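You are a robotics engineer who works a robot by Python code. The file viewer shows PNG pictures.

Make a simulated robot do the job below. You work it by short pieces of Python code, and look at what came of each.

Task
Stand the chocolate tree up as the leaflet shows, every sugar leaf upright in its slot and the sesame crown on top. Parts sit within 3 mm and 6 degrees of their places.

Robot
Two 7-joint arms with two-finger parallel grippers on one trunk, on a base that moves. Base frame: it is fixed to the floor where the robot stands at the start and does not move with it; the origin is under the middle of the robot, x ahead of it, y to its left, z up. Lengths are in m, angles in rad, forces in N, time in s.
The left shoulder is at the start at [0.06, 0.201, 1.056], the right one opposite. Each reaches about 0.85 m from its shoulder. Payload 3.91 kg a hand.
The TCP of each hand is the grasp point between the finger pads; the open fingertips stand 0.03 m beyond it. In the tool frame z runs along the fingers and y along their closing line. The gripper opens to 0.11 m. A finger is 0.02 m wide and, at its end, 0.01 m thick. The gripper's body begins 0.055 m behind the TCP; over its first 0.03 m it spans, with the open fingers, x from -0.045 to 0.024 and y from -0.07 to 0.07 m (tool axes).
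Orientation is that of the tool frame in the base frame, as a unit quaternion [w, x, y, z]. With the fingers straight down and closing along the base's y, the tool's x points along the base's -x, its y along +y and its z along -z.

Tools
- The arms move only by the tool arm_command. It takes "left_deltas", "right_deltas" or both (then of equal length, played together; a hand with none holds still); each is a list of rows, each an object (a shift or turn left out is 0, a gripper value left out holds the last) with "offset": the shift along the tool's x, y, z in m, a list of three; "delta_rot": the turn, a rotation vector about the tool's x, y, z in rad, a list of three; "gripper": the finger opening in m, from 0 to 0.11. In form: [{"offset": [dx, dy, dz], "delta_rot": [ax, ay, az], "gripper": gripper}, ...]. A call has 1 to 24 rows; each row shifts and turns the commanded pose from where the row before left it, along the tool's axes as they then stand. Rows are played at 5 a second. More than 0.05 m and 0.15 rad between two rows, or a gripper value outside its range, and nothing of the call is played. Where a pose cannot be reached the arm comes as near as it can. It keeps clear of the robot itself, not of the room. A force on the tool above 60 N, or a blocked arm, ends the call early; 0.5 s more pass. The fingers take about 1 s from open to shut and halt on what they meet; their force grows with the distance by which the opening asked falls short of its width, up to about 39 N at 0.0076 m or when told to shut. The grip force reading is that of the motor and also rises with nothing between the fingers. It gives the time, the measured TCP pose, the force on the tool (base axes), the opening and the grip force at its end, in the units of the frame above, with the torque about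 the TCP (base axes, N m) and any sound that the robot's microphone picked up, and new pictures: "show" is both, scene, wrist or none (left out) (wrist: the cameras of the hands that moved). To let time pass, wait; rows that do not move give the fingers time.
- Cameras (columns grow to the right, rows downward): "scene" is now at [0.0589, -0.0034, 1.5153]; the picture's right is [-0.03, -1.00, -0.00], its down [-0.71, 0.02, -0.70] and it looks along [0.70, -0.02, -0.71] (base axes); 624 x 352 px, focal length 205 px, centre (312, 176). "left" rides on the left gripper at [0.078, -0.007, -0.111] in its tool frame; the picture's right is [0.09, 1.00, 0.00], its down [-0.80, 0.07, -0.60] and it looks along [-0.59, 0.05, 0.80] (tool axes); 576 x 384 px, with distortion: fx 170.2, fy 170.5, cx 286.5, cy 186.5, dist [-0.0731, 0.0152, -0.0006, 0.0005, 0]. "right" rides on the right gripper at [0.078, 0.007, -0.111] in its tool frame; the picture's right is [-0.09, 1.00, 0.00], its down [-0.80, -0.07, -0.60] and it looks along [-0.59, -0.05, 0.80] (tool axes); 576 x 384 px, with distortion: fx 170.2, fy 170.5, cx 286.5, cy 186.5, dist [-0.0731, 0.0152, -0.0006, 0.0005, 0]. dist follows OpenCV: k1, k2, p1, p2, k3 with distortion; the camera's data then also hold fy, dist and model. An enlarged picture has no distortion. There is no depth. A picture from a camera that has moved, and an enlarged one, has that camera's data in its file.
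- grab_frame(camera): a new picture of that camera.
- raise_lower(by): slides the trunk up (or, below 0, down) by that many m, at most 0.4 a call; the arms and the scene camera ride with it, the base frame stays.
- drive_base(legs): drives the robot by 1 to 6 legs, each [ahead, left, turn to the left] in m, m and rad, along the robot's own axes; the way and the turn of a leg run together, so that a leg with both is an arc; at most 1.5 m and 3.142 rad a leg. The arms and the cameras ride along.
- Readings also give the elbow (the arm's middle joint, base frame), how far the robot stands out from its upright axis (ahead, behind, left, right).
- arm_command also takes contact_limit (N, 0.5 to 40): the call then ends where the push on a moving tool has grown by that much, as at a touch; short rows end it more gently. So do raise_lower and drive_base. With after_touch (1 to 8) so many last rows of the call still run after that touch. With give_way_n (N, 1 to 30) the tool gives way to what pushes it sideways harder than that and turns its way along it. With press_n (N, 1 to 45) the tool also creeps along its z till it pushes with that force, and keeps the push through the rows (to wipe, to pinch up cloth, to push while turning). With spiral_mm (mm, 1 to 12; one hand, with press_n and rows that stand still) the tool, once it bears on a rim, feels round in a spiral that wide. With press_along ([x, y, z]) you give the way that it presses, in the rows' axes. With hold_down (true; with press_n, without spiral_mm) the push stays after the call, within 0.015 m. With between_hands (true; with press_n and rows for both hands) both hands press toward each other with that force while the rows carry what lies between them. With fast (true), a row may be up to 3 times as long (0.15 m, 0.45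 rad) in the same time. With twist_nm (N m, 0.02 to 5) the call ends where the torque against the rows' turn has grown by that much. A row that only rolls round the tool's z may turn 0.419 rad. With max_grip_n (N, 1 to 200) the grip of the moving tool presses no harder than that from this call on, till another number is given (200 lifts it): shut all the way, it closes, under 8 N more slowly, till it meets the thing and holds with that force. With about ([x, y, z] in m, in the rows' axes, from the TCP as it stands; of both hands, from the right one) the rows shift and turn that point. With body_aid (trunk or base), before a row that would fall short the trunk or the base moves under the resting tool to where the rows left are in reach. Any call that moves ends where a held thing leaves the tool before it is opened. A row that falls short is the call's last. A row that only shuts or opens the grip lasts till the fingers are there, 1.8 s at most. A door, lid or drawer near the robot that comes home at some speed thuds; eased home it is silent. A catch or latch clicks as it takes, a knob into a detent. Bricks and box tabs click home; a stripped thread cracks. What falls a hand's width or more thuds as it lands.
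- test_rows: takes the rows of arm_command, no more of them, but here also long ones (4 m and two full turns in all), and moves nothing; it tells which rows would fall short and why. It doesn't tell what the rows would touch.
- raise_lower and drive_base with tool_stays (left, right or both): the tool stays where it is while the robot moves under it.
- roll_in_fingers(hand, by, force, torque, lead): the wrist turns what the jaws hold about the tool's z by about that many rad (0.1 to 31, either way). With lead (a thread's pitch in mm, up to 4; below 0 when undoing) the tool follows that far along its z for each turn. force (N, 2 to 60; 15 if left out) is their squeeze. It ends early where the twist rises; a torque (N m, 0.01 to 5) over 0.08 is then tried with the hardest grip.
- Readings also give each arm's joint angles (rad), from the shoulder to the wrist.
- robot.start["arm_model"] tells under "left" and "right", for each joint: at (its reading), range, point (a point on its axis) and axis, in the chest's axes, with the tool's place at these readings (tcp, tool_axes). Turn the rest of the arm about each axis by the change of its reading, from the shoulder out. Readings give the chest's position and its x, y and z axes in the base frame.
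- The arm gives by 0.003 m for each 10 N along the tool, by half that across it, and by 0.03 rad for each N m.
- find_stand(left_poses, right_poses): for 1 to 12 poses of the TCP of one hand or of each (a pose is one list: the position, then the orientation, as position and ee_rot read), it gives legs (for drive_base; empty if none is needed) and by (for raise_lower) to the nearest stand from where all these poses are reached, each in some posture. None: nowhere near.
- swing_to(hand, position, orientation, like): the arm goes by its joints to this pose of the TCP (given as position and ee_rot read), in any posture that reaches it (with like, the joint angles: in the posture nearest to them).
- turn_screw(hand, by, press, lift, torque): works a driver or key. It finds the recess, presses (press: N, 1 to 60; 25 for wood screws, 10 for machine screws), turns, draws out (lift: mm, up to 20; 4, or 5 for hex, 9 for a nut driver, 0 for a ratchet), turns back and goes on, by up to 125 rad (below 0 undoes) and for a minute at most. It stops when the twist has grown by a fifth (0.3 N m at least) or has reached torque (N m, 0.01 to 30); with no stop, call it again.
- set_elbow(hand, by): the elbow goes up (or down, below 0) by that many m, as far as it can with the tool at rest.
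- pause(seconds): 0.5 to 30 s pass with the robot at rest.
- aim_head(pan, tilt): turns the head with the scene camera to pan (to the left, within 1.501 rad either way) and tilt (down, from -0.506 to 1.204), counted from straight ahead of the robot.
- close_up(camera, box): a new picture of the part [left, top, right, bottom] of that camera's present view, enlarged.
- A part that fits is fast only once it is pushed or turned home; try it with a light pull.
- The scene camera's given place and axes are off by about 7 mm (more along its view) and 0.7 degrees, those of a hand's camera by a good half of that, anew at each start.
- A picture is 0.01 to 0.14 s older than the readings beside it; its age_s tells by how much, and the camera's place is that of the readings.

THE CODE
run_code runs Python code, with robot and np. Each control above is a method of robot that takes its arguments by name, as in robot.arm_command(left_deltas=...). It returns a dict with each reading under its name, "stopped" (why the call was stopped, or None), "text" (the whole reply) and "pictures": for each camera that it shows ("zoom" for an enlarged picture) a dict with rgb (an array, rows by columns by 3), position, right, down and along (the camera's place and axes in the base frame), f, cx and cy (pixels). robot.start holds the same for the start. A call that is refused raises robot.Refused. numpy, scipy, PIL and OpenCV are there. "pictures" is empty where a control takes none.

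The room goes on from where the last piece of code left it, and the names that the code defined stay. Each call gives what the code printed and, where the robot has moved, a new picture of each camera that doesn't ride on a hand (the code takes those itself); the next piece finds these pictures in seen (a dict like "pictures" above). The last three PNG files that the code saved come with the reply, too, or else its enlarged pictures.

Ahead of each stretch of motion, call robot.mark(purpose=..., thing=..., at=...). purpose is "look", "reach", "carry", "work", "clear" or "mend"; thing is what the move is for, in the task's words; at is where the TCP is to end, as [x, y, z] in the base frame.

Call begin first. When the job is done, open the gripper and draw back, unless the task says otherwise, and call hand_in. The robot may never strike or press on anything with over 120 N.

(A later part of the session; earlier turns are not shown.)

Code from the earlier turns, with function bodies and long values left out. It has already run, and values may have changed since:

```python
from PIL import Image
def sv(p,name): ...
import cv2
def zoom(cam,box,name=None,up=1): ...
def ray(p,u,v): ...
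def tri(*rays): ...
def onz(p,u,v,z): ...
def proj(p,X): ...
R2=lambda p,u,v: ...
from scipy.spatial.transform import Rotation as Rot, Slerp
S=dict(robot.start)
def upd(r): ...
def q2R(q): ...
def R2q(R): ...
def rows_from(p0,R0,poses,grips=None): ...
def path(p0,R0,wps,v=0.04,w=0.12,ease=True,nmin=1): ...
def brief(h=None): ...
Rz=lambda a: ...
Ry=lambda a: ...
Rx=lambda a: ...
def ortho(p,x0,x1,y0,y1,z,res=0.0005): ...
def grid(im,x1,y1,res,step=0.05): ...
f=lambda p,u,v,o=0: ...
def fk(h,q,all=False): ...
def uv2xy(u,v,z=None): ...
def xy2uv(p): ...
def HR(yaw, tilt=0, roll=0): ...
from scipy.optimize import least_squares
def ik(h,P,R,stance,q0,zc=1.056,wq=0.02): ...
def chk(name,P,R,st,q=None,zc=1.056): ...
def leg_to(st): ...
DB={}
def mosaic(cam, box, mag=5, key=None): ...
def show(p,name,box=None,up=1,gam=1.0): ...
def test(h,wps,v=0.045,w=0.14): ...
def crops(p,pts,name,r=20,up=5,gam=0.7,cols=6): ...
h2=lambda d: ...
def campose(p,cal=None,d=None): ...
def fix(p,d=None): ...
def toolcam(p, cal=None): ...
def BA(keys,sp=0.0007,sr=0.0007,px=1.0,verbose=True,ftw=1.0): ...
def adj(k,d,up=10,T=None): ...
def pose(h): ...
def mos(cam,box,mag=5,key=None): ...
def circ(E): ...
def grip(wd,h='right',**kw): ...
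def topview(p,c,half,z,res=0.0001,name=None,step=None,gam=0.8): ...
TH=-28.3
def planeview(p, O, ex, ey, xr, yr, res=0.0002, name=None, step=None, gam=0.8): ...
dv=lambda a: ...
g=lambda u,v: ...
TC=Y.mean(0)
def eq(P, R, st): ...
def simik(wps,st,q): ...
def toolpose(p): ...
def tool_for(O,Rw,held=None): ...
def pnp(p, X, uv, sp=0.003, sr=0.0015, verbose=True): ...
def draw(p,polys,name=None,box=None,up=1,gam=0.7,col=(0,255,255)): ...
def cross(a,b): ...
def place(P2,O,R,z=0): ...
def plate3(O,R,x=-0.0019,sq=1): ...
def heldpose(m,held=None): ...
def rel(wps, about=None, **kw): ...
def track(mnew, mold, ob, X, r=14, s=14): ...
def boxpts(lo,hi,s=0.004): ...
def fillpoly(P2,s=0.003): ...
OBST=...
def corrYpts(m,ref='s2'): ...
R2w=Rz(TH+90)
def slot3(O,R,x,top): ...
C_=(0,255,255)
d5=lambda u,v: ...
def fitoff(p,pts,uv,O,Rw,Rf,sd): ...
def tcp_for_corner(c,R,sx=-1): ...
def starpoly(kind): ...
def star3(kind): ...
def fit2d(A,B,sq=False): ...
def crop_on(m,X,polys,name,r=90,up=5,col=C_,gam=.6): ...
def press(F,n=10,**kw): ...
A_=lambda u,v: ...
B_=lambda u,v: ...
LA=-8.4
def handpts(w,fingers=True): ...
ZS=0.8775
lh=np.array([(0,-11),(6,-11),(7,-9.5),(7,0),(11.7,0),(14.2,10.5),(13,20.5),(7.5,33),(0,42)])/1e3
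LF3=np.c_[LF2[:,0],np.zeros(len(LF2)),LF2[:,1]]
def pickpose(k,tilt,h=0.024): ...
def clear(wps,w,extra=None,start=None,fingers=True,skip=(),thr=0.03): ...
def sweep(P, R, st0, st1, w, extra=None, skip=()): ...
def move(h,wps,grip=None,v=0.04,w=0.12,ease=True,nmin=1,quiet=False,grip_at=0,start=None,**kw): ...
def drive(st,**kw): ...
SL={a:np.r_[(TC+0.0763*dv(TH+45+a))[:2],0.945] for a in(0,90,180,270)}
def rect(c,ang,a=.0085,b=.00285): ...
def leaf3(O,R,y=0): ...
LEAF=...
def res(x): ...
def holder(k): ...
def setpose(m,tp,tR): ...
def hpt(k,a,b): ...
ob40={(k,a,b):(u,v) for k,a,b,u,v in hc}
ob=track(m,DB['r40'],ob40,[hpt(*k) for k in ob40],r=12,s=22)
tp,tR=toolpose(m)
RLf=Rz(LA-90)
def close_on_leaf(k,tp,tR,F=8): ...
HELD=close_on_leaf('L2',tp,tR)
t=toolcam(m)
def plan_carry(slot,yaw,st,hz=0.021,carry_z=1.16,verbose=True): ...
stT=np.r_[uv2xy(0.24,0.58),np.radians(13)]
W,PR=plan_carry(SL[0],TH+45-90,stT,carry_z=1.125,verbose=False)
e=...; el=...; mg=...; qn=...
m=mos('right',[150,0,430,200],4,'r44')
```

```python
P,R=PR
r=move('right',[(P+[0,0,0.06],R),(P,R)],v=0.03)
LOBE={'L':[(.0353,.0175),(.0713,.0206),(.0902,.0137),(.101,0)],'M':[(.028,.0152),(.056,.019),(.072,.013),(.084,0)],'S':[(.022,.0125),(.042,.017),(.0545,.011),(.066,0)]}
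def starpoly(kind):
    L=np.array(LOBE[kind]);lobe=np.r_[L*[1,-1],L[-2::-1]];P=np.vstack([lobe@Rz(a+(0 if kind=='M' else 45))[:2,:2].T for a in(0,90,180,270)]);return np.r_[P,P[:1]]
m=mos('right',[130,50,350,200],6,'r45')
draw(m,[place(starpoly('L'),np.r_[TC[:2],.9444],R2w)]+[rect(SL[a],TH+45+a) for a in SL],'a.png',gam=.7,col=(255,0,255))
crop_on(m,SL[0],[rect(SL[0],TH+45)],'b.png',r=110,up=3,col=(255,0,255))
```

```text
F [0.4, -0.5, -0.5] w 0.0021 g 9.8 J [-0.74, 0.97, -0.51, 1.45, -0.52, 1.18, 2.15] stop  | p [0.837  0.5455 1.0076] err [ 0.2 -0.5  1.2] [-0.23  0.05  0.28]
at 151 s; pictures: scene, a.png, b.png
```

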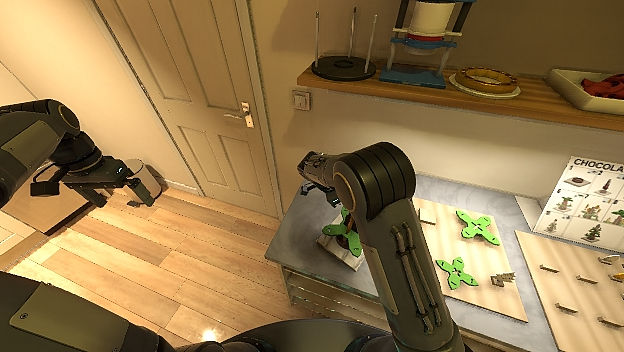

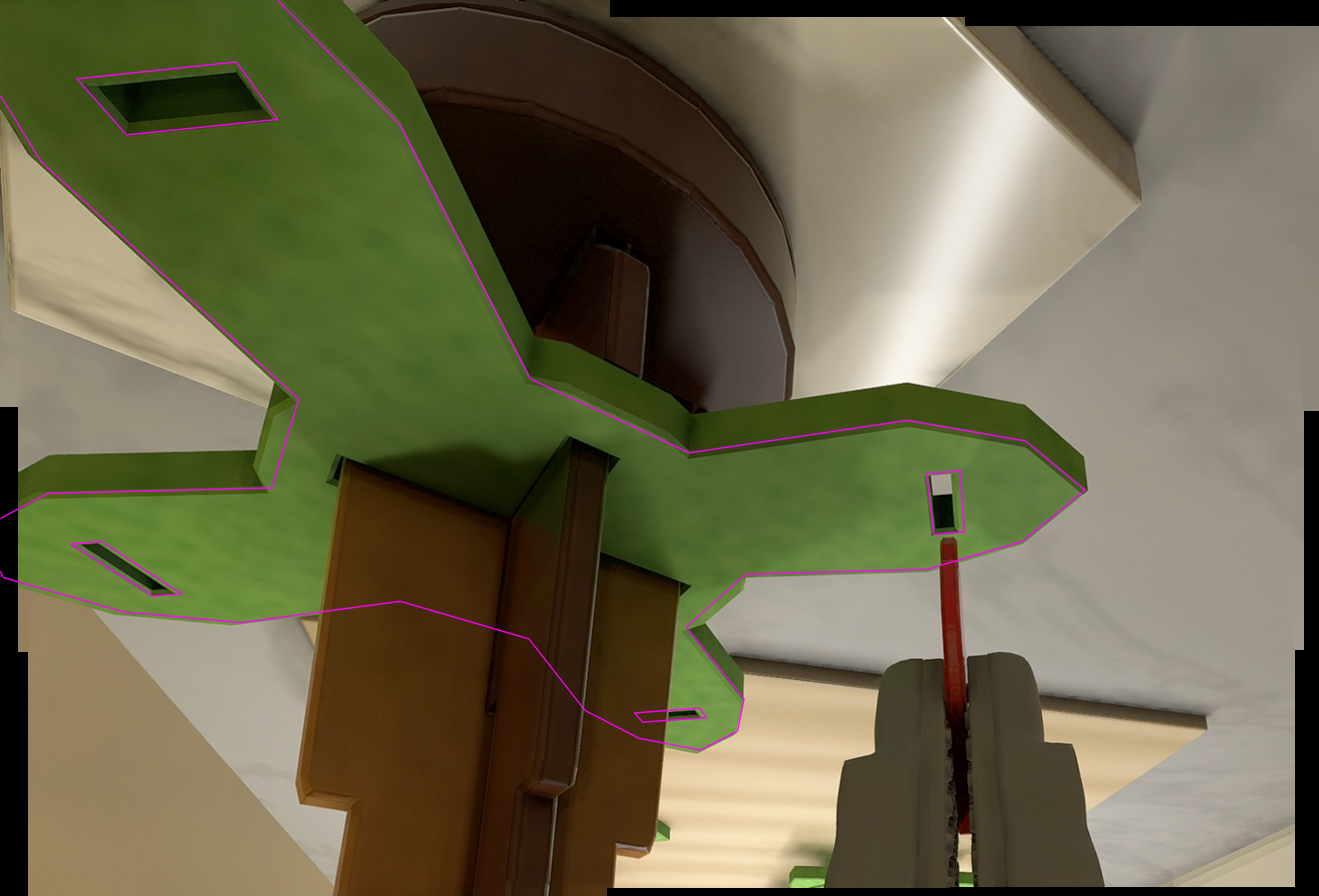

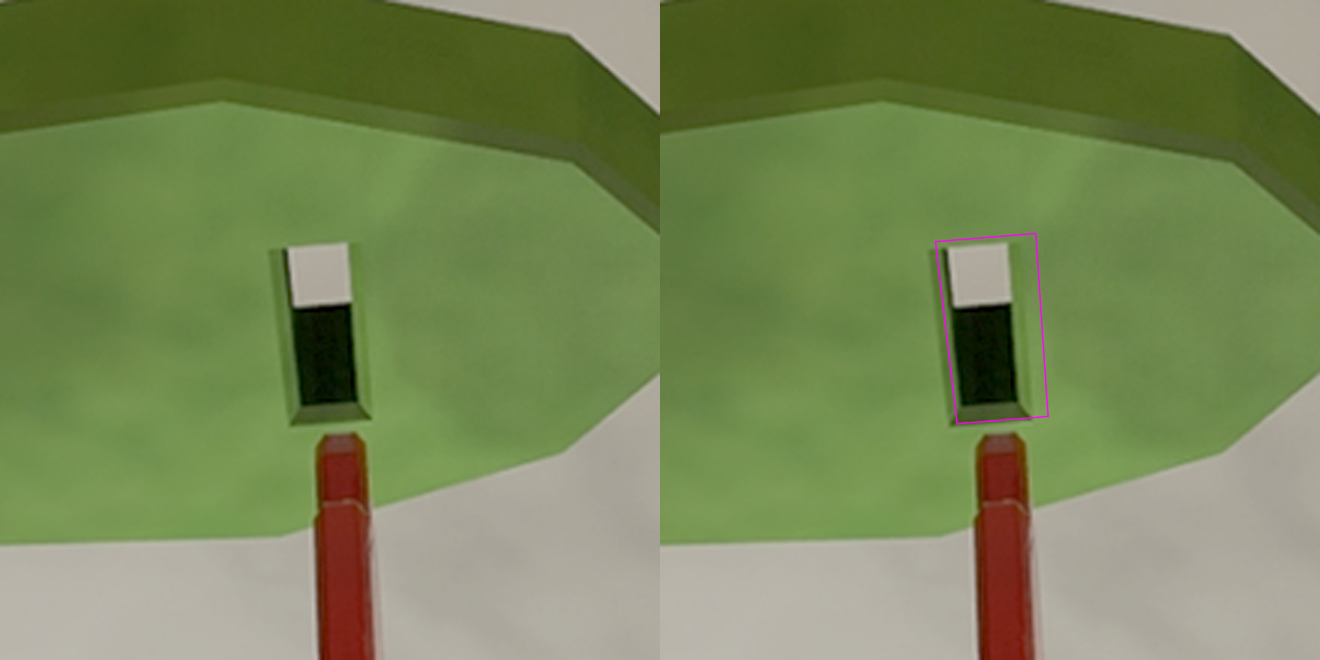

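```python
from scipy.ndimage import map_coordinates,gaussian_filter1d
def star_samples(kind,C,Rw,cam):
    P=starpoly(kind);out=[]
    for a,b in zip(P[:-1],P[1:]):
        L=np.linalg.norm(b-a)
        if max(np.linalg.norm(a),np.linalg.norm(b))<LOBE[kind][0][0]*1.3: continue
        t=(b-a)/L;n=Rw@np.array([t[1],-t[0],0]);tw=Rw@np.r_[t,0]
        for s_ in np.arange(0.002,L-0.0015,0.0015):
            X=C+Rw@np.r_[a+t*s_,0];v=cam-X;fc=v@n
            if abs(fc)<0.12*v[2]: continue
            if fc>0: X=X-[0,0,0.01]
            else: X=X-(n*0.00065 if -fc>v[2] else np.array([0,0,0.00065]))
            out.append((X,tw,n))
    return out
def edge_find(m,ch,X,tw,n,rad,thr):
    c=proj(m,X);t2=proj(m,X+tw*1e-3)-c;t2/=np.linalg.norm(t2);n2=np.array([t2[1],-t2[0]])
    if n2@(proj(m,X+n*1e-3)-c)<0:n2=-n2
    s_=np.arange(-rad-4,rad+4.01,0.5);pts=c+s_[:,None]*n2
    if pts.min()<25 or pts[:,0].max()>ch.shape[1]-25 or pts[:,1].max()>ch.shape[0]-12: return None
    pr=np.mean([map_coordinates(ch,[(pts+k*t2)[:,1],(pts+k*t2)[:,0]],order=1) for k in(-2,-1,0,1,2)],0)
    gr=-gaussian_filter1d(pr,2,order=1);ok=np.r_[[False]*8,(pr[:-16]>3)&(pr[16:]<0),[False]*8]
    if not ok.any(): return None
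    i=np.argmax(np.where(ok,gr,-9))
    if gr[i]<thr or gr[i]<gr[i-1] or gr[i]<gr[i+1]: return None
    di=0.5*(gr[i-1]-gr[i+1])/(gr[i-1]-2*gr[i]+gr[i+1]);return c+(s_[i]+di*.5)*n2,n2
def fit_star(m,kind,C,Rw,rads=(22,8,4),sr=0.006,verbose=True):
    ch=m['rgb'][...,1].astype(np.float32)-m['rgb'][...,0];pos0,R0=campose(m);x=np.zeros(6);fix(m)
    for rad in rads:
        D=[(X,)+e for X,tw,n in star_samples(kind,C,Rw,m['position']) for e in[edge_find(m,ch,X,tw,n,rad,1.5)] if e]
        X,U,N=[np.array(a) for a in zip(*D)]
        def res(d):
            c=(X-(pos0+d[:3]))@(Rot.from_rotvec(d[3:]).as_matrix()@R0)
            return np.r_[((np.c_[m['cx']+m['f']*c[:,0]/c[:,2],m['cy']+m['f']*c[:,1]/c[:,2]]-U)*N).sum(1)/1.5,d[:3]/.004,d[3:]/sr]
        s=least_squares(res,x,x_scale=1e-3,loss='soft_l1' if rad>10 else 'cauchy',f_scale=1.0);x=s.x;fix(m,x)
    e=s.fun[:-6]*1.5
    if verbose: print('star fit n',len(X),'med|e|',np.median(np.abs(e)).round(2),'mean',e.mean().round(2),'d mm',(x[:3]*1e3).round(2),np.degrees(x[3:]).round(2))
    return U
CL=np.r_[TC[:2],.945]
U=fit_star(m,'L',CL,R2w)
def rect(c,ang,a=.0082,b=.0024): return place(np.array([(b,a),(-b,a),(-b,-a),(b,-a),(b,a)]),c,Rz(ang))
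im=draw(m,[rect(SL[a],TH+45+a) for a in SL],None,gam=.7,col=(255,0,255))
for u in U: cv2.circle(im,tuple(int(round(a)) for a in u),1,(255,255,0),-1)
Image.fromarray(im).save('a.png')
ims=[planeview(m,SL[a],dv(TH+45+a),dv(TH+135+a),(-.008,.008),(-.012,.012),0.00004,step=0.002,gam=.6) for a in(0,90,180)];Image.fromarray(np.hstack(ims)).save('b.png')
O,Rw=heldpose(m);Ry_=Rz(TH-45);print('leaf rel slot',(Ry_.T@(O-SL[0])*1e3).round(2),np.degrees(Rot.from_matrix(Ry_.T@Rw).as_rotvec()).round(2))
```

```text
star fit n 220 med|e| 0.91 mean 0.55 d mm [0.44 2.07 0.72] [0.11 0.01 0.  ]
leaf rel slot [-1.39  1.06 22.66] [-0.08 -0.09  0.28]
at 151 s; pictures: a.png, b.png
```

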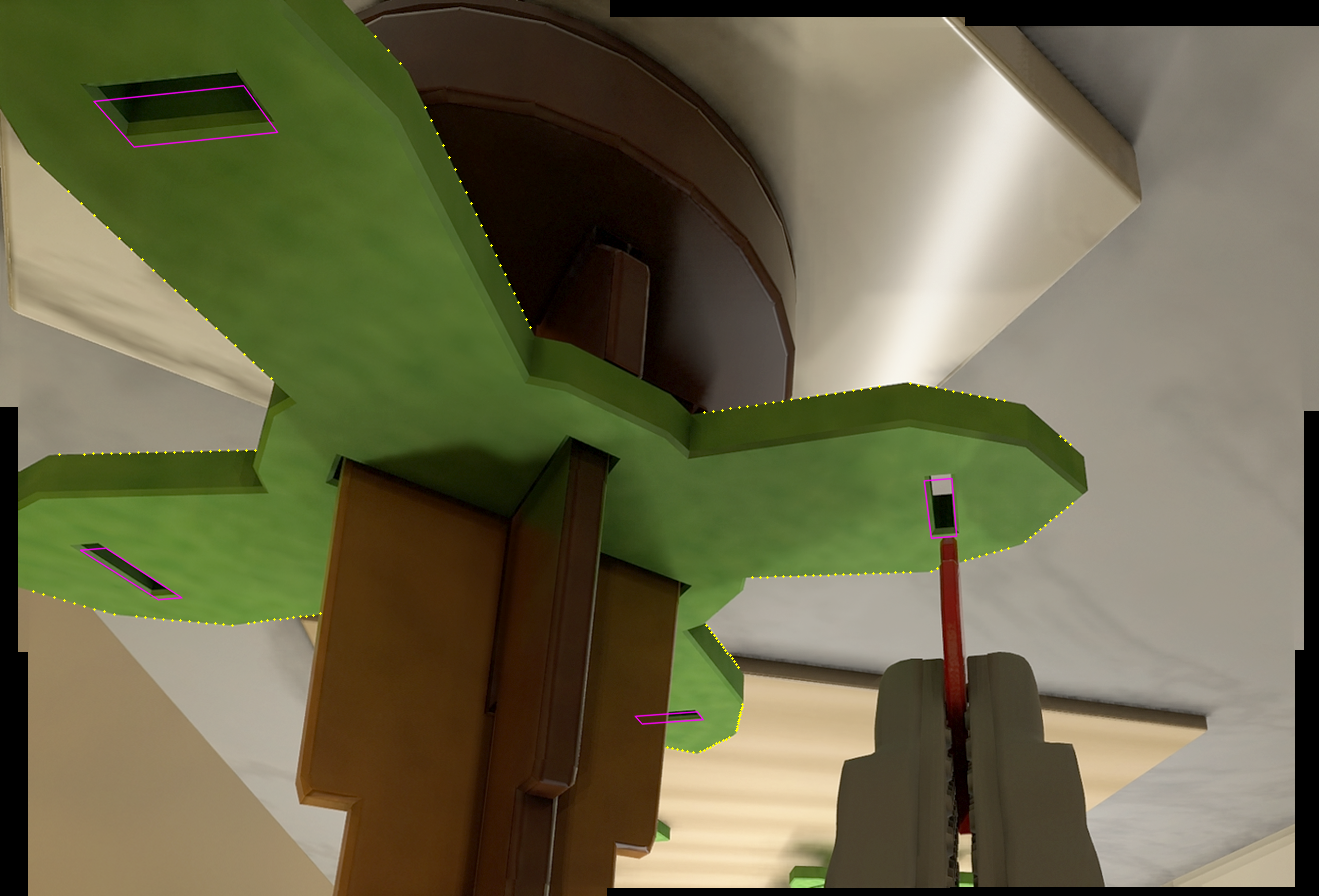

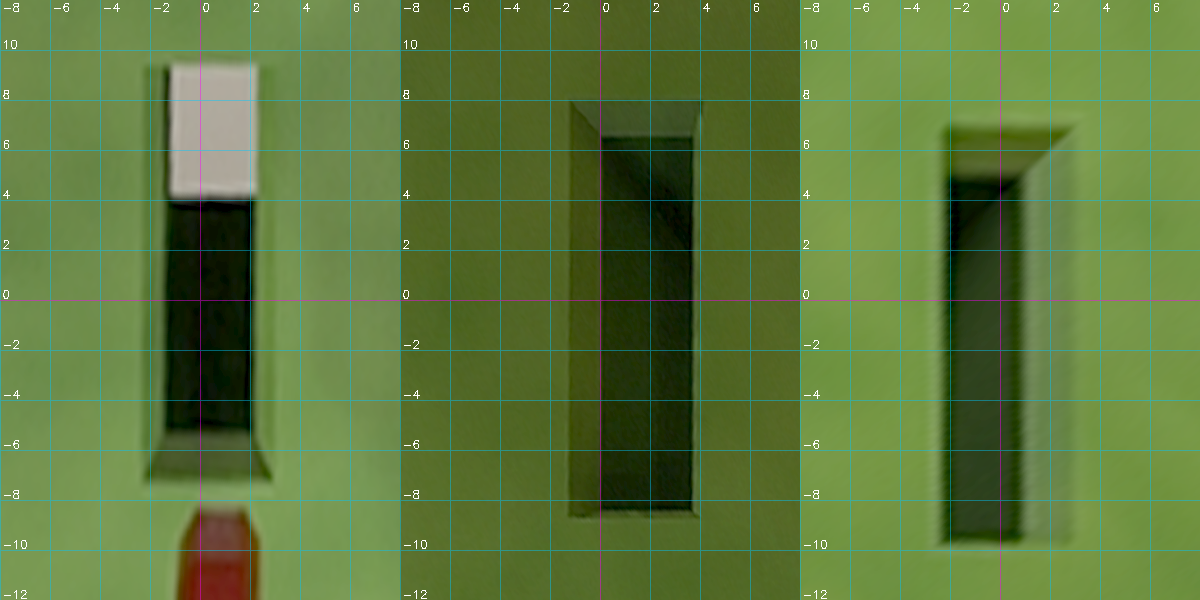

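```python
SP={'L':dict(th=0.01,ins=0.00065,grow=0.0,r=0.0763),'M':dict(th=0.01,ins=0.00065,grow=0.0,r=0.061),'S':dict(th=0.01,ins=0.00065,grow=0.0,r=0.045)}
def star_samples(kind,C,Rw,cam,flag=False):
    P=starpoly(kind);out=[];sp=SP[kind]
    for a,b in zip(P[:-1],P[1:]):
        L=np.linalg.norm(b-a)
        if max(np.linalg.norm(a),np.linalg.norm(b))<LOBE[kind][0][0]*1.3: continue
        t=(b-a)/L;n=Rw@np.array([t[1],-t[0],0]);tw=Rw@np.r_[t,0]
        for s_ in np.arange(0.002,L-0.0015,0.0015):
            X=C+Rw@np.r_[a+t*s_,0]+n*sp['grow'];v=cam-X;fc=v@n
            if abs(fc)<0.12*v[2]: continue
            if fc>0: X=X-[0,0,sp['th']]
            else: X=X-(n*sp['ins'] if -fc>v[2] else np.array([0,0,sp['ins']]))
            out.append((X,tw,n,fc>0) if flag else (X,tw,n))
    return out
cs={0:[(-2.25,9.45),(2.95,9.45),(2.9,-7.25),(-2.25,-7.25)],90:[(-1.25,8.0),(4.05,8.0),(4.0,-8.7),(-1.25,-8.7)],180:[(-2.35,7.0),(3.0,7.0),(2.9,-9.75),(-2.35,-9.75)]}
sg=[(-1,1),(1,1),(1,-1),(-1,-1)]
cobs=[(a,s_,proj(m,SL[a]+(c[0]*dv(TH+45+a)+c[1]*dv(TH+135+a))/1e3)) for a in cs for s_,c in zip(sg,cs[a])]
ch=m['rgb'][...,1].astype(np.float32)-m['rgb'][...,0];pos0,R0=campose(m)
D=[(X,n,fl)+e for X,tw,n,fl in star_samples('L',CL,R2w,m['position'],True) for e in[edge_find(m,ch,X,tw,n,8,1.5)] if e]
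X,Nw,FL,U,N=[np.array(a) for a in zip(*D)]
def res(d):
    Rm=Rot.from_rotvec(d[3:6]).as_matrix()@R0;pr=lambda X:(lambda c:np.c_[m['cx']+m['f']*c[:,0]/c[:,2],m['cy']+m['f']*c[:,1]/c[:,2]])((X-(pos0+d[:3]))@Rm)
    X2=X+Nw*d[7]+FL[:,None]*np.array([0,0,d[6]])
    Xc=np.array([CL+(d[8]+s_[0]*.0026)*dv(TH+45+a)+s_[1]*.00835*dv(TH+135+a) for a,s_,u in cobs])
    return np.r_[((pr(X2)-U)*N).sum(1)/1.5,((pr(Xc)-np.array([u for a,s_,u in cobs]))/0.7).ravel(),d[:3]/.004,d[3:6]/.006]
s=least_squares(res,np.r_[np.zeros(8),.0763],x_scale=1e-3,loss='soft_l1');print((s.x[:3]*1e3).round(2),np.degrees(s.x[3:6]).round(2),'thinner, grow, r',(s.x[6:]*1e3).round(2),np.median(np.abs(s.fun[:len(X)]))*1.5,(s.fun[len(X):-6]*.7).round(1))
SP['L'].update(th=0.01-s.x[6],grow=s.x[7],r=s.x[8]);SL={a:CL+SP['L']['r']*dv(TH+45+a) for a in(0,90,180,270)}
U=fit_star(m,'L',CL,R2w)
ims=[planeview(m,SL[a],dv(TH+45+a),dv(TH+135+a),(-.008,.008),(-.012,.012),0.00005,step=0.002,gam=.6) for a in(0,90,180)];Image.fromarray(np.hstack(ims)).save('b.png')
O,Rw=heldpose(m);print('leaf rel slot',(Ry_.T@(O-SL[0])*1e3).round(2),np.degrees(Rot.from_matrix(Ry_.T@Rw).as_rotvec()).round(2))
```

```text
[-0.63 -0.8  -0.47] [ 0.11 -0.09  0.25] thinner, grow, r [ 1.75  0.22 75.62] 0.15939376405440342 [ 0.1 -0.2  0.4 -0.1  0.3  0.4 -0.2  0.4 -0.6 -0.4 -0.1 -0.   2.1 -0.2
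  1.9 -0.1  0.4  0.2  0.7  0.2 -0.2 -0.3  0.  -0.3]
star fit n 230 med|e| 0.16 mean 0.06 d mm [-0.71 -0.85 -0.53] [ 0.11 -0.09  0.27]
leaf rel slot [ 1.14  0.6  21.49] [ 0.01 -0.13  0.55]
at 151 s; pictures: b.png
```

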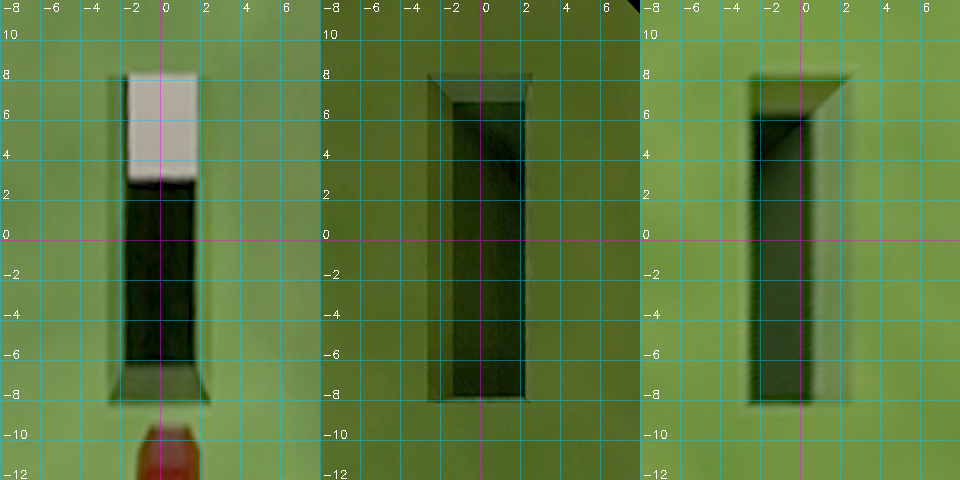

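```python
k_=0.076/SP['L']['r'];LOBE['L']=[(a*k_,b*k_) for a,b in LOBE['L']];SP['L'].update(r=0.076,th=SP['L']['th']*k_)
SL={a:CL+0.076*dv(TH+45+a) for a in(0,90,180,270)}
def rect(c,ang,a=.00835,b=.0026): return place(np.array([(b,a),(-b,a),(-b,-a),(b,-a),(b,a)]),c,Rz(ang))
def leaf_err(m,slot,yaw):
    O,Rw=heldpose(m);Ry_=Rz(yaw);tab=O+Rw@[0,0,-.011]
    print('tab rel slot mm',(Ry_.T@(tab-slot)*1e3).round(2),'deg',np.degrees(Rot.from_matrix(Ry_.T@Rw).as_rotvec()).round(2));return tab,Rw
def leaf_step(m,slot,yaw,h,**kw):
    # from the pose that picture m shows, put the tab's end h above the slot's rim
    tp,tR=toolpose(m);P,R=tool_for(slot+[0,0,0.011+h],Rz(yaw));return move('right',[(P,R)],start=(tp,tR),**kw)
def leaf_view(m,slot,yaw,name='b.png',r=100,up=3):
    O,Rw=heldpose(m);crop_on(m,slot,[rect(slot,yaw+90),leaf3(O,Rw,.0015)[[0,1,2,3,4,5]],leaf3(O,Rw,-.0015)[[0,1,2,3,4,5]],leaf3(O,Rw,.0015)[-6:],leaf3(O,Rw,-.0015)[-6:]],name,r=r,up=up,col=[(255,0,255)]+[C_]*4)
fit_star(m,'L',CL,R2w);leaf_err(m,SL[0],TH-45)
r=leaf_step(m,SL[0],TH-45,0.0025,v=0.004)
m=mos('right',[130,50,350,200],6,'r46');fit_star(m,'L',CL,R2w);leaf_err(m,SL[0],TH-45);leaf_view(m,SL[0],TH-45)
```

```text
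star fit n 231 med|e| 0.15 mean 0.06 d mm [-0.54 -0.07  0.01] [ 0.11 -0.09  0.27]
tab rel slot mm [ 0.47  0.62 11.03] deg [ 0.01 -0.13  0.55]
F [0.4, -0.4, -0.9] w 0.0021 g 10.5 J [-0.73, 0.99, -0.51, 1.45, -0.51, 1.17, 2.17] stop  | p [0.8357 0.5456 0.9981] err [-0.9 -0.3 -0.8] [ 0.1   0.19 -0.77]
star fit n 237 med|e| 0.12 mean 0.02 d mm [0.54 0.66 1.17] [ 0.11 -0.05  0.26]
tab rel slot mm [-0.66  0.22  2.6 ] deg [-0.08  0.24 -0.52]
at 152 s; pictures: scene, b.png
```

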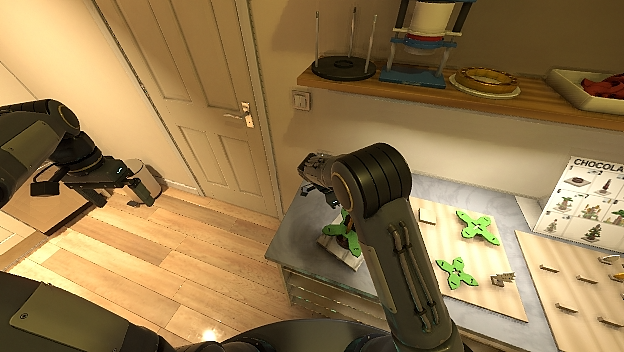

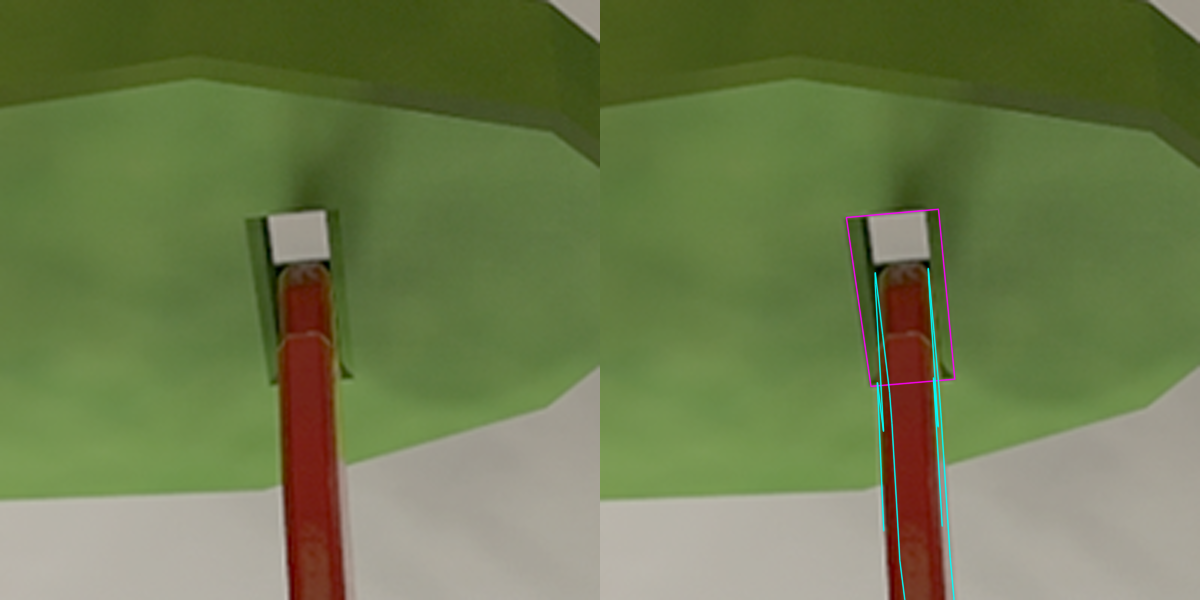

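```python
def leaf_insert(m,slot,yaw,dy=0.0,extra=0.0003,lim=3):
    O,Rw=heldpose(m);tab=O+Rw@[0,0,-.011];c=np.r_[(slot-tab)[:2],0]+dy*dv(yaw+90);h=tab[2]-slot[2]
    return rel([c+[0,0,-max(h-0.0012,0.0003)],c+[0,0,-(h+0.011+extra)]],v=0.002,contact_limit=lim)
r=leaf_insert(m,SL[0],TH-45,dy=-0.0001)
m=mos('right',[130,50,350,200],6,'r47');fit_star(m,'L',CL,R2w);leaf_err(m,SL[0],TH-45);leaf_view(m,SL[0],TH-45)
```

```text
F [0.4, -0.2, 1.1] w 0.0021 g 9.9 J [-0.72, 1.01, -0.51, 1.46, -0.51, 1.14, 2.18] stop  | p [0.8363 0.5444 0.9851] err [ 0.6 -0.4  0.9] [ 0.07 -0.06 -0.02]
star fit n 228 med|e| 0.16 mean 0.03 d mm [-3.31 -0.33  2.14] [ 0.53 -2.33  0.06]
tab rel slot mm [ 0.79 -0.14 -9.  ] deg [ 2.31  0.06 -0.73]
at 154 s; pictures: scene, b.png
```

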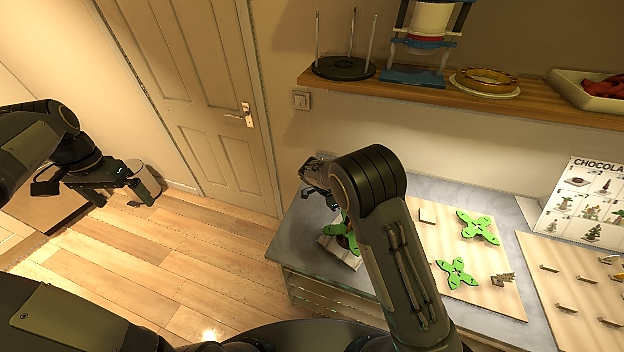

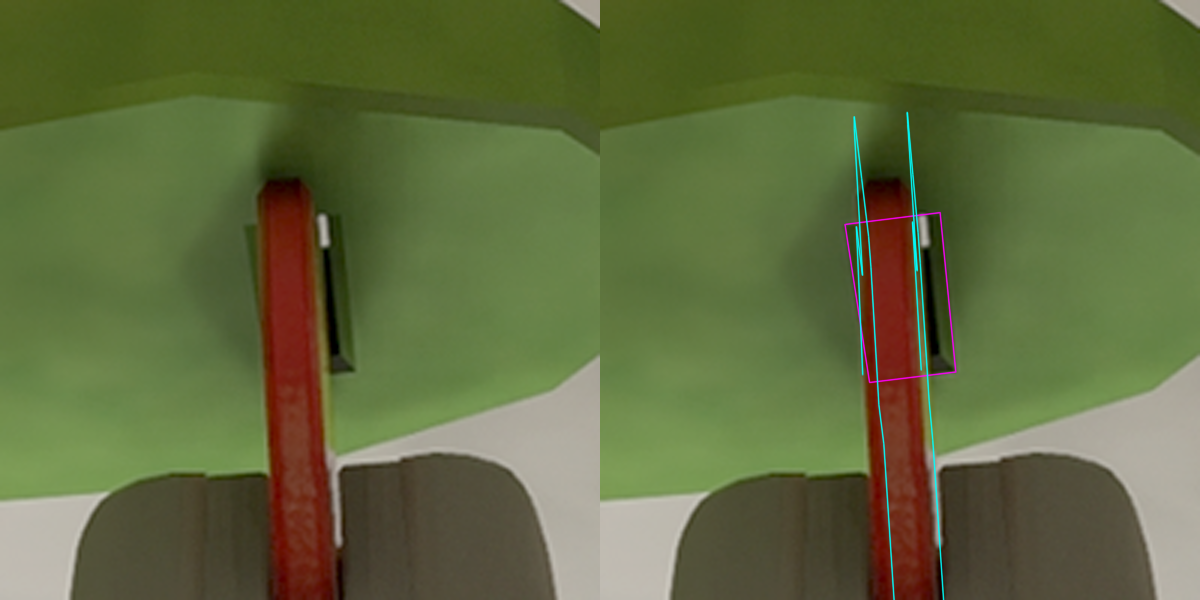

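```python
r=rel([[0,0,0.0022]],v=0.0015)
m=mos('right',[130,50,350,200],6,'r48');fit_star(m,'L',CL,R2w);leaf_err(m,SL[0],TH-45)
robot.mark(purpose='clear',thing='red sugar leaf',at=[float(x) for x in PR[0]+[0,0,.1]])
r=upd(robot.arm_command(right_deltas=[{'gripper':0.014}]))
m2=mos('right',[130,50,350,200],6,'r49');fit_star(m2,'L',CL,R2w)
ims=[draw(a,[],None,box=[780,380,1130,880],up=1.8,gam=.7) for a in(m,m2)];Image.fromarray(np.hstack(ims)).save('a.png')
```

```text
F [0.5, -0.9, 0.8] w 0.0021 g 10.6 J [-0.72, 1.01, -0.51, 1.46, -0.51, 1.15, 2.18] stop  | p [0.8356 0.5451 0.9874] err [-0.7  0.7  0.1] [-0.1   0.01  0.15]
star fit n 228 med|e| 0.15 mean 0.04 d mm [-0.59 -0.42 -0.16] [ 0.25 -1.21 -0.1 ]
tab rel slot mm [ 0.78 -0.34 -9.03] deg [ 1.11  0.01 -0.74]
star fit n 229 med|e| 0.16 mean 0.02 d mm [ 1.5  -0.15 -0.22] [ 0.13  0.01 -0.12]
at 156 s; pictures: scene, a.png
```

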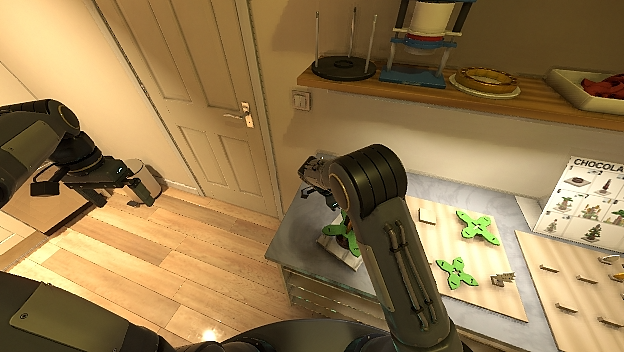

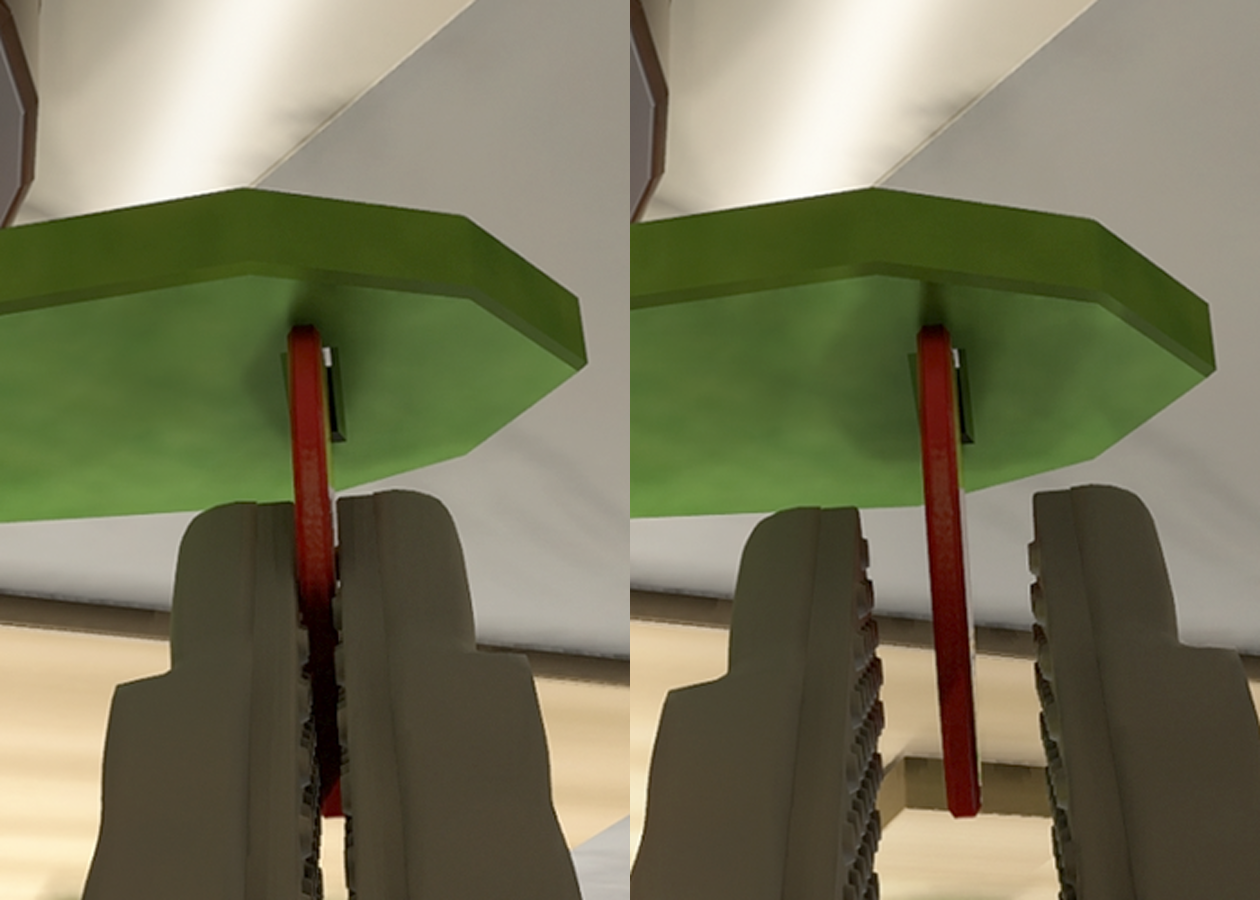

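```python
lh[4]=[.0117,-.002];lh[3]=[.007,-.002];LEAFO=np.r_[lh,lh[::-1]*[-1,1]];LF2=fillpoly(LEAFO,0.003);LF3=np.c_[LF2[:,0],np.zeros(len(LF2)),LF2[:,1]]
def leaf_insert(m,slot,yaw,dy=0.0,depth=0.0086,lim=3):
    O,Rw=heldpose(m);tab=O+Rw@[0,0,-.011];c=np.r_[(slot-tab)[:2],0]+dy*dv(yaw+90);h=tab[2]-slot[2]
    return rel([c+[0,0,-max(h-0.0012,0.0003)],c+[0,0,-(h+depth)]],v=0.002,contact_limit=lim)
def placed(name,slot,yaw): OBST[name]=LF3@Rz(yaw).T+slot+[0,0,.002]
placed('redA',SL[0],TH-45)
ob41={k:v for k,v in ob.items() if k not in(('L1',1,1),('R1',1,1))}
REF={'hi':(DB['r40'],{k:tuple(proj(DB['r40'],hpt(*k))) for k in ob40}),'lo':(DB['r41'],{k:tuple(proj(DB['r41'],hpt(*k))) for k in ob41})}
def fit_holders(m,key,ref,name=None):
    r0,o0=REF[ref];X=[];U=[];fix(m)
    shifts=[(key[0],int(key[1])-2)]
    for col,di in shifts:
        rr=dict(r0);rr['position']=r0['position']+LEAF[key]-LEAF['L2']
        mp={k:((col if k[0][0]=='L' else 'R')+str(int(k[0][1])+di),k[1],k[2]) for k in o0 if not(col=='R' and k[0][0]=='R')}
        mp={k:v for k,v in mp.items() if v[0] in LEAF}
        o=track(m,rr,{k:o0[k] for k in mp},[hpt(*mp[k]) for k in mp],r=11,s=26)
        X+=[hpt(*mp[k]) for k in o];U+=list(o.values())
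    X=np.array(X);U=np.array(U)
    for it in range(3):
        pnp(m,X,U,sp=.002,sr=.002,verbose=False);e=np.array([proj(m,x) for x in X])-U;ok=np.linalg.norm(e,axis=1)<(6,3.5,3.5)[it];X=X[ok];U=U[ok]
    d_=pnp(m,X,U,sp=.002,sr=.002,verbose=False);e=np.array([proj(m,x) for x in X])-U
    print('holders n',len(X),'rms',np.sqrt((e**2).mean()).round(2),'d',(d_[:3]*1e3).round(2),np.degrees(d_[3:]).round(2))
    if name:
        near=[k for k in LEAF if abs(int(k[1])-int(key[1]))<=1]
        draw(m,[holder(k) for k in near]+[leaf3(np.r_[LEAF[key][:2],ZS],RLf)],name,gam=.7,up=0.7)
    return toolpose(m)
def plan_leave(key,st,tilt=35,up=1.125,via=None,w=0.022):
    G,Rg=pickpose(key,tilt);Pq,Rq=eq(G+[0,0,0.10],Rg,st);p,R=pose('right')
    W=[(p+[0,0,0.045],R)]+([(np.r_[p[:2],up],R)] if up>p[2]+0.05 else [])+(via or [])+[(Pq,Rq)]
    cur=S['robot x, y, heading'];print('leave',end=' ');clear(W,0.014);print('drive',end=' ');sweep(Pq,Rq,cur,st,w);print('down',end=' ');clear([(G,Rg)],w,start=(G+[0,0,.1],Rg));test('right',W+[eq(G,Rg,st)])
    return W,(G,Rg)
stP=np.r_[uv2xy(0.24,0.12),np.radians(13)]
p,R=pose('right')
W,GR=plan_leave('L4',stP,via=[(np.r_[(p+0.2*dv(-97))[:2],1.13],HR(-85,35))])
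```

```text
leave 49 {'redA': (0.0056, 0, [-0.007, 0.007, 0.024]), 'plate1': (0.0142, 0, [-0.022, -0.057, -0.058]), 'table': (0.0914, 0)}
drive 41 {'table': (0.1232, 0)}
down 10 {'table': (0.0232, 9), 'lfL4': (0.011, 7, [0.01, -0.011, 0.027])}
every row is in reach
at 156 s; pictures: scene
```

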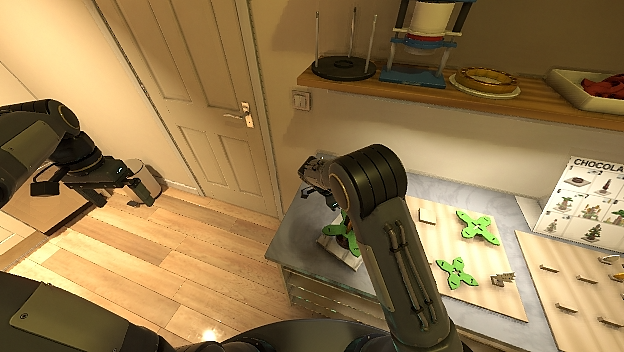

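```python
def go_pick(key,W,GR,st,what):
    G,Rg=GR
    r=move('right',W,grip=0.022,grip_at=0.4,v=0.04,w=0.13)
    if r['stopped']: return
    robot.mark(purpose='reach',thing=what,at=[float(x) for x in G])
    r=drive(st)
    if r['stopped']: return
    r=move('right',[(G+[0,0,0.038],Rg)],v=0.03)
    m=mos('right',[190,70,400,215],6,'hi'+key);tp,tR=fit_holders(m,key,'hi','a.png')
    print('tool vs plan',(RLf.T@(tp-G)*1e3).round(2),np.degrees(RLf.T@Rot.from_matrix(tR@Rg.T).as_rotvec()).round(2));return tp,tR
T_=go_pick('L4',W,GR,stP,'red sugar leaf')
```

```text
F [0.0, 0.1, 0.4] w 0.0222 g 0.1 J [-0.16, 0.58, -0.83, 1.71, -0.67, 0.84, 1.88] stop  | p [0.8031 0.138  1.0165] err [ 2.1  0.7 -3.1] [ 0.21 -0.17  0.18]
base [0.254, 0.0892, 0.216] None
F [-0.1, -0.4, 0.5] w 0.0222 g 0.0 J [-0.08, 0.72, -0.81, 1.72, -0.65, 0.7, 1.94] stop  | p [ 0.7443 -0.3322  0.9592] err [-0.1  0.4  1.7] [ 0.18 -0.05 -0.01]
holders n 16 rms 0.41 d [ 0.61 -0.07 -2.3 ] [-0.02 -0.    0.04]
tool vs plan [-0.34  0.53 37.41] [0.03 0.16 0.03]
at 164 s; pictures: scene, a.png
```

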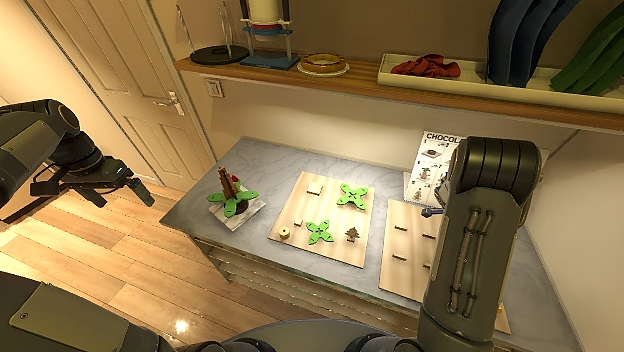

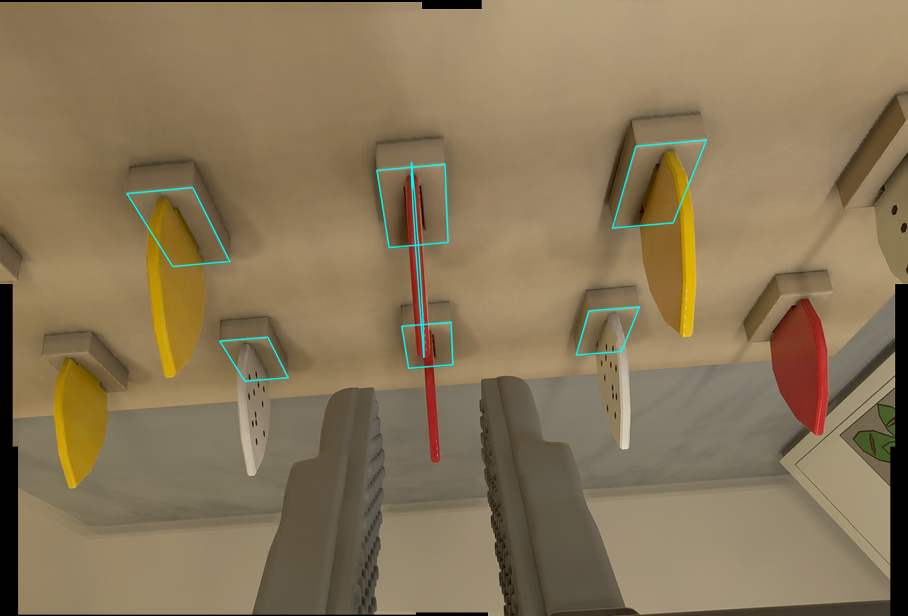

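```python
def take(key,T_,GR):
    global HELD
    G,Rg=GR
    r=move('right',[(G+[0,0,0.02],Rg),(G,Rg)],start=T_,v=0.014,contact_limit=5)
    if r['stopped']: return
    m=mos('right',[190,70,400,215],6,'lo'+key);tp,tR=fit_holders(m,key,'lo')
    e=RLf.T@(tp-G)*1e3;print('tool vs plan',e.round(2),np.degrees(RLf.T@Rot.from_matrix(tR@Rg.T).as_rotvec()).round(2))
    if np.abs(e).max()>3: print('too far off');return
    HELD=close_on_leaf(key,tp,tR)
    r=rel([[0,0,0.025]],v=0.008,contact_limit=6)
    OBST.pop('lf'+key,None);return inhand('in'+key)
def inhand(key,name='b.png'):
    m=mos('right',[235,118,331,182],6,key);t=toolcam(m);c=proj(t,HELD[0]).astype(int)
    b=[c[0]-70,max(0,c[1]-110),c[0]+70,c[1]+130]
    L=lambda y:leaf3(*HELD,y=y)
    ims=[draw(t,[],None,box=b,up=3,gam=.7),draw(t,[L(.0015)[-6:],L(-.0015)[-6:],np.array([L(.0015)[-2],L(-.0015)[-2]]),np.array([L(.0015)[-5],L(-.0015)[-5]])],None,box=b,up=3,gam=.7)]
    Image.fromarray(np.hstack(ims)).save(name);return True
take('L4',T_,GR)
stT=np.r_[uv2xy(0.24,0.42),np.radians(13)]
W,PR=plan_carry(SL[90],TH+45,stT,carry_z=1.125)
```

```text
F [0.7, -0.2, -0.4] w 0.0222 g 0.0 J [-0.04, 0.82, -0.8, 1.72, -0.65, 0.61, 1.99] stop  | p [ 0.7432 -0.3329  0.9216] err [-1.3 -0.3  2.1] [-0.17  0.12  0.03]
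holders n 14 rms 0.4 d [ 1.09  0.19 -1.8 ] [-0.06 -0.06 -0.02]
tool vs plan [ 0.21 -0.17  0.42] [-0.02 -0.24  0.01]
grip w 0.0018 g 19.7 F [0.5, -0.8, 1.7]
F [1.1, 0.4, 0.5] w 0.0018 g 18.9 J [-0.08, 0.76, -0.82, 1.72, -0.65, 0.66, 1.96] stop  | p [ 0.7441 -0.3321  0.946 ] err [ 0.9  0.6 -0.9] [ 0.08 -0.1  -0.12]
lift 55 {'table': (0.0265, 0)}
drive 27 {'table': (0.2056, 26), 'plate1': (0.0122, 18, [-0.001, 0.0, 0.044]), 'plate2': (0.005, 20, [-0.001, 0.0, 0.044])}
down 13 {'table': (0.0912, 12), 'plate2': (0.0131, 11, [-0.022, -0.057, -0.055]), 'starL': (0.0122, 12, [0.01, 0.017, 0.03])}
every row is in reach
   [-0.6   0.27 -0.81  1.99 -0.98  0.87  1.78] e 0.000 m 0.66 [ 0.45 -0.08] 1.38
   [-0.96  0.59 -0.16  1.51 -0.7   0.93  1.06] e 0.000 m 1.07 [0.45 0.03] 1.37
   [-0.99  0.79 -0.29  1.73 -0.86  0.57  1.36] e 0.000 m 0.93 [0.45 0.09] 1.35
at 172 s; pictures: scene, b.png
```

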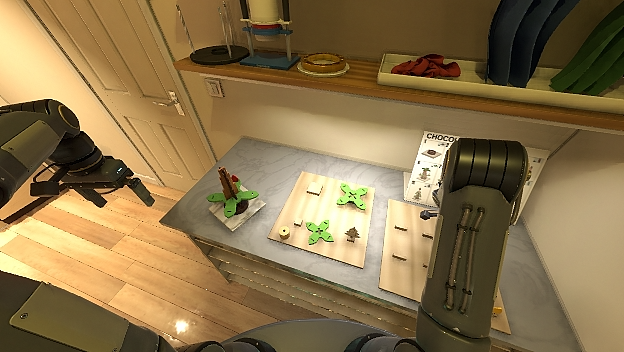

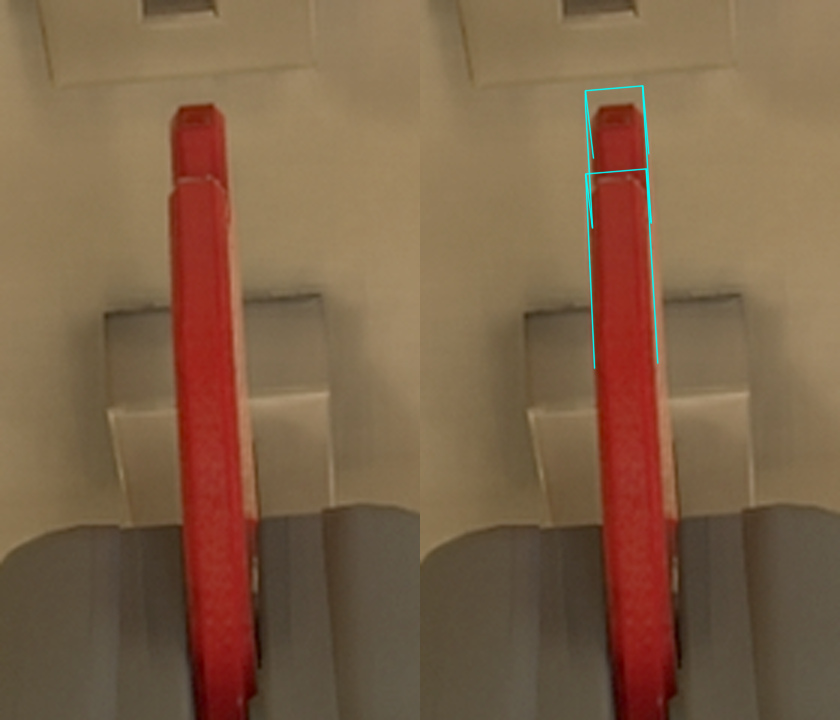

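```python
def adj_held(du,dv_,up=3):
    global HELD
    t=toolcam(DB['r43']);X=HELD[0]+HELD[1]@[-.006,0,-.011];dep=(X-t['position'])@t['along'];f=1021.
    HELD=(HELD[0]+(du*t['right']+dv_*t['down'])/up*dep/f,HELD[1])
adj_held(3,13)
def go_place(W,PR,st,kind,C,slot,yaw,what,box=[130,50,350,200]):
    P,R=PR
    robot.mark(purpose='carry',thing=what,at=[float(x) for x in P-[0,0,.019]])
    r=move('right',W,v=0.04,w=0.13)
    if r['stopped']: return
    r=drive(st)
    if r['stopped']: return
    r=move('right',[(P+[0,0,0.06],R),(P,R)],v=0.03)
    m=mos('right',box,6,'p1');fit_star(m,kind,C,R2w);leaf_err(m,slot,yaw);leaf_view(m,slot,yaw);return m
W,PR=plan_carry(SL[90],TH+45,stT,carry_z=1.16,verbose=False)
m=go_place(W,PR,stT,'L',CL,SL[90],TH+45,'red sugar leaf',box=[220,50,440,200]);show(m,'a.png',up=.6,gam=.7)
```

```text
lift 56 {'table': (0.0271, 0)}
drive 27 {'table': (0.2412, 26), 'plate1': (0.0259, 18, [0.015, 0.0, 0.054]), 'plate2': (0.0196, 20, [0.015, 0.0, 0.054])}
down 16 {'table': (0.0905, 15), 'plate2': (0.0132, 14, [-0.022, -0.057, -0.055]), 'starL': (0.0116, 15, [0.01, 0.012, 0.03])}
every row is in reach
F [-0.6, 0.3, 0.4] w 0.0018 g 19.3 J [-0.98, 0.61, -0.22, 1.57, -0.7, 0.85, 1.09] stop  | p [0.7022 0.2769 1.1615] err [ 1.7 -0.7  1.5] [ 0.    0.23 -0.19]
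base [0.2963, 0.3838, 0.216] None
F [0.0, -0.5, -0.2] w 0.0018 g 19.1 J [-1.05, 0.9, -0.38, 1.74, -0.87, 0.45, 1.44] stop  | p [0.7331 0.5814 1.0089] err [-0.6  1.   1.1] [-0.1   0.1  -0.19]
star fit n 115 med|e| 0.12 mean 0.03 d mm [0.93 0.39 0.33] [0.09 0.07 0.11]
tab rel slot mm [ 0.48  1.59 11.25] deg [ 0.04  0.17 -0.09]
at 181 s; pictures: scene, b.png, a.png
```

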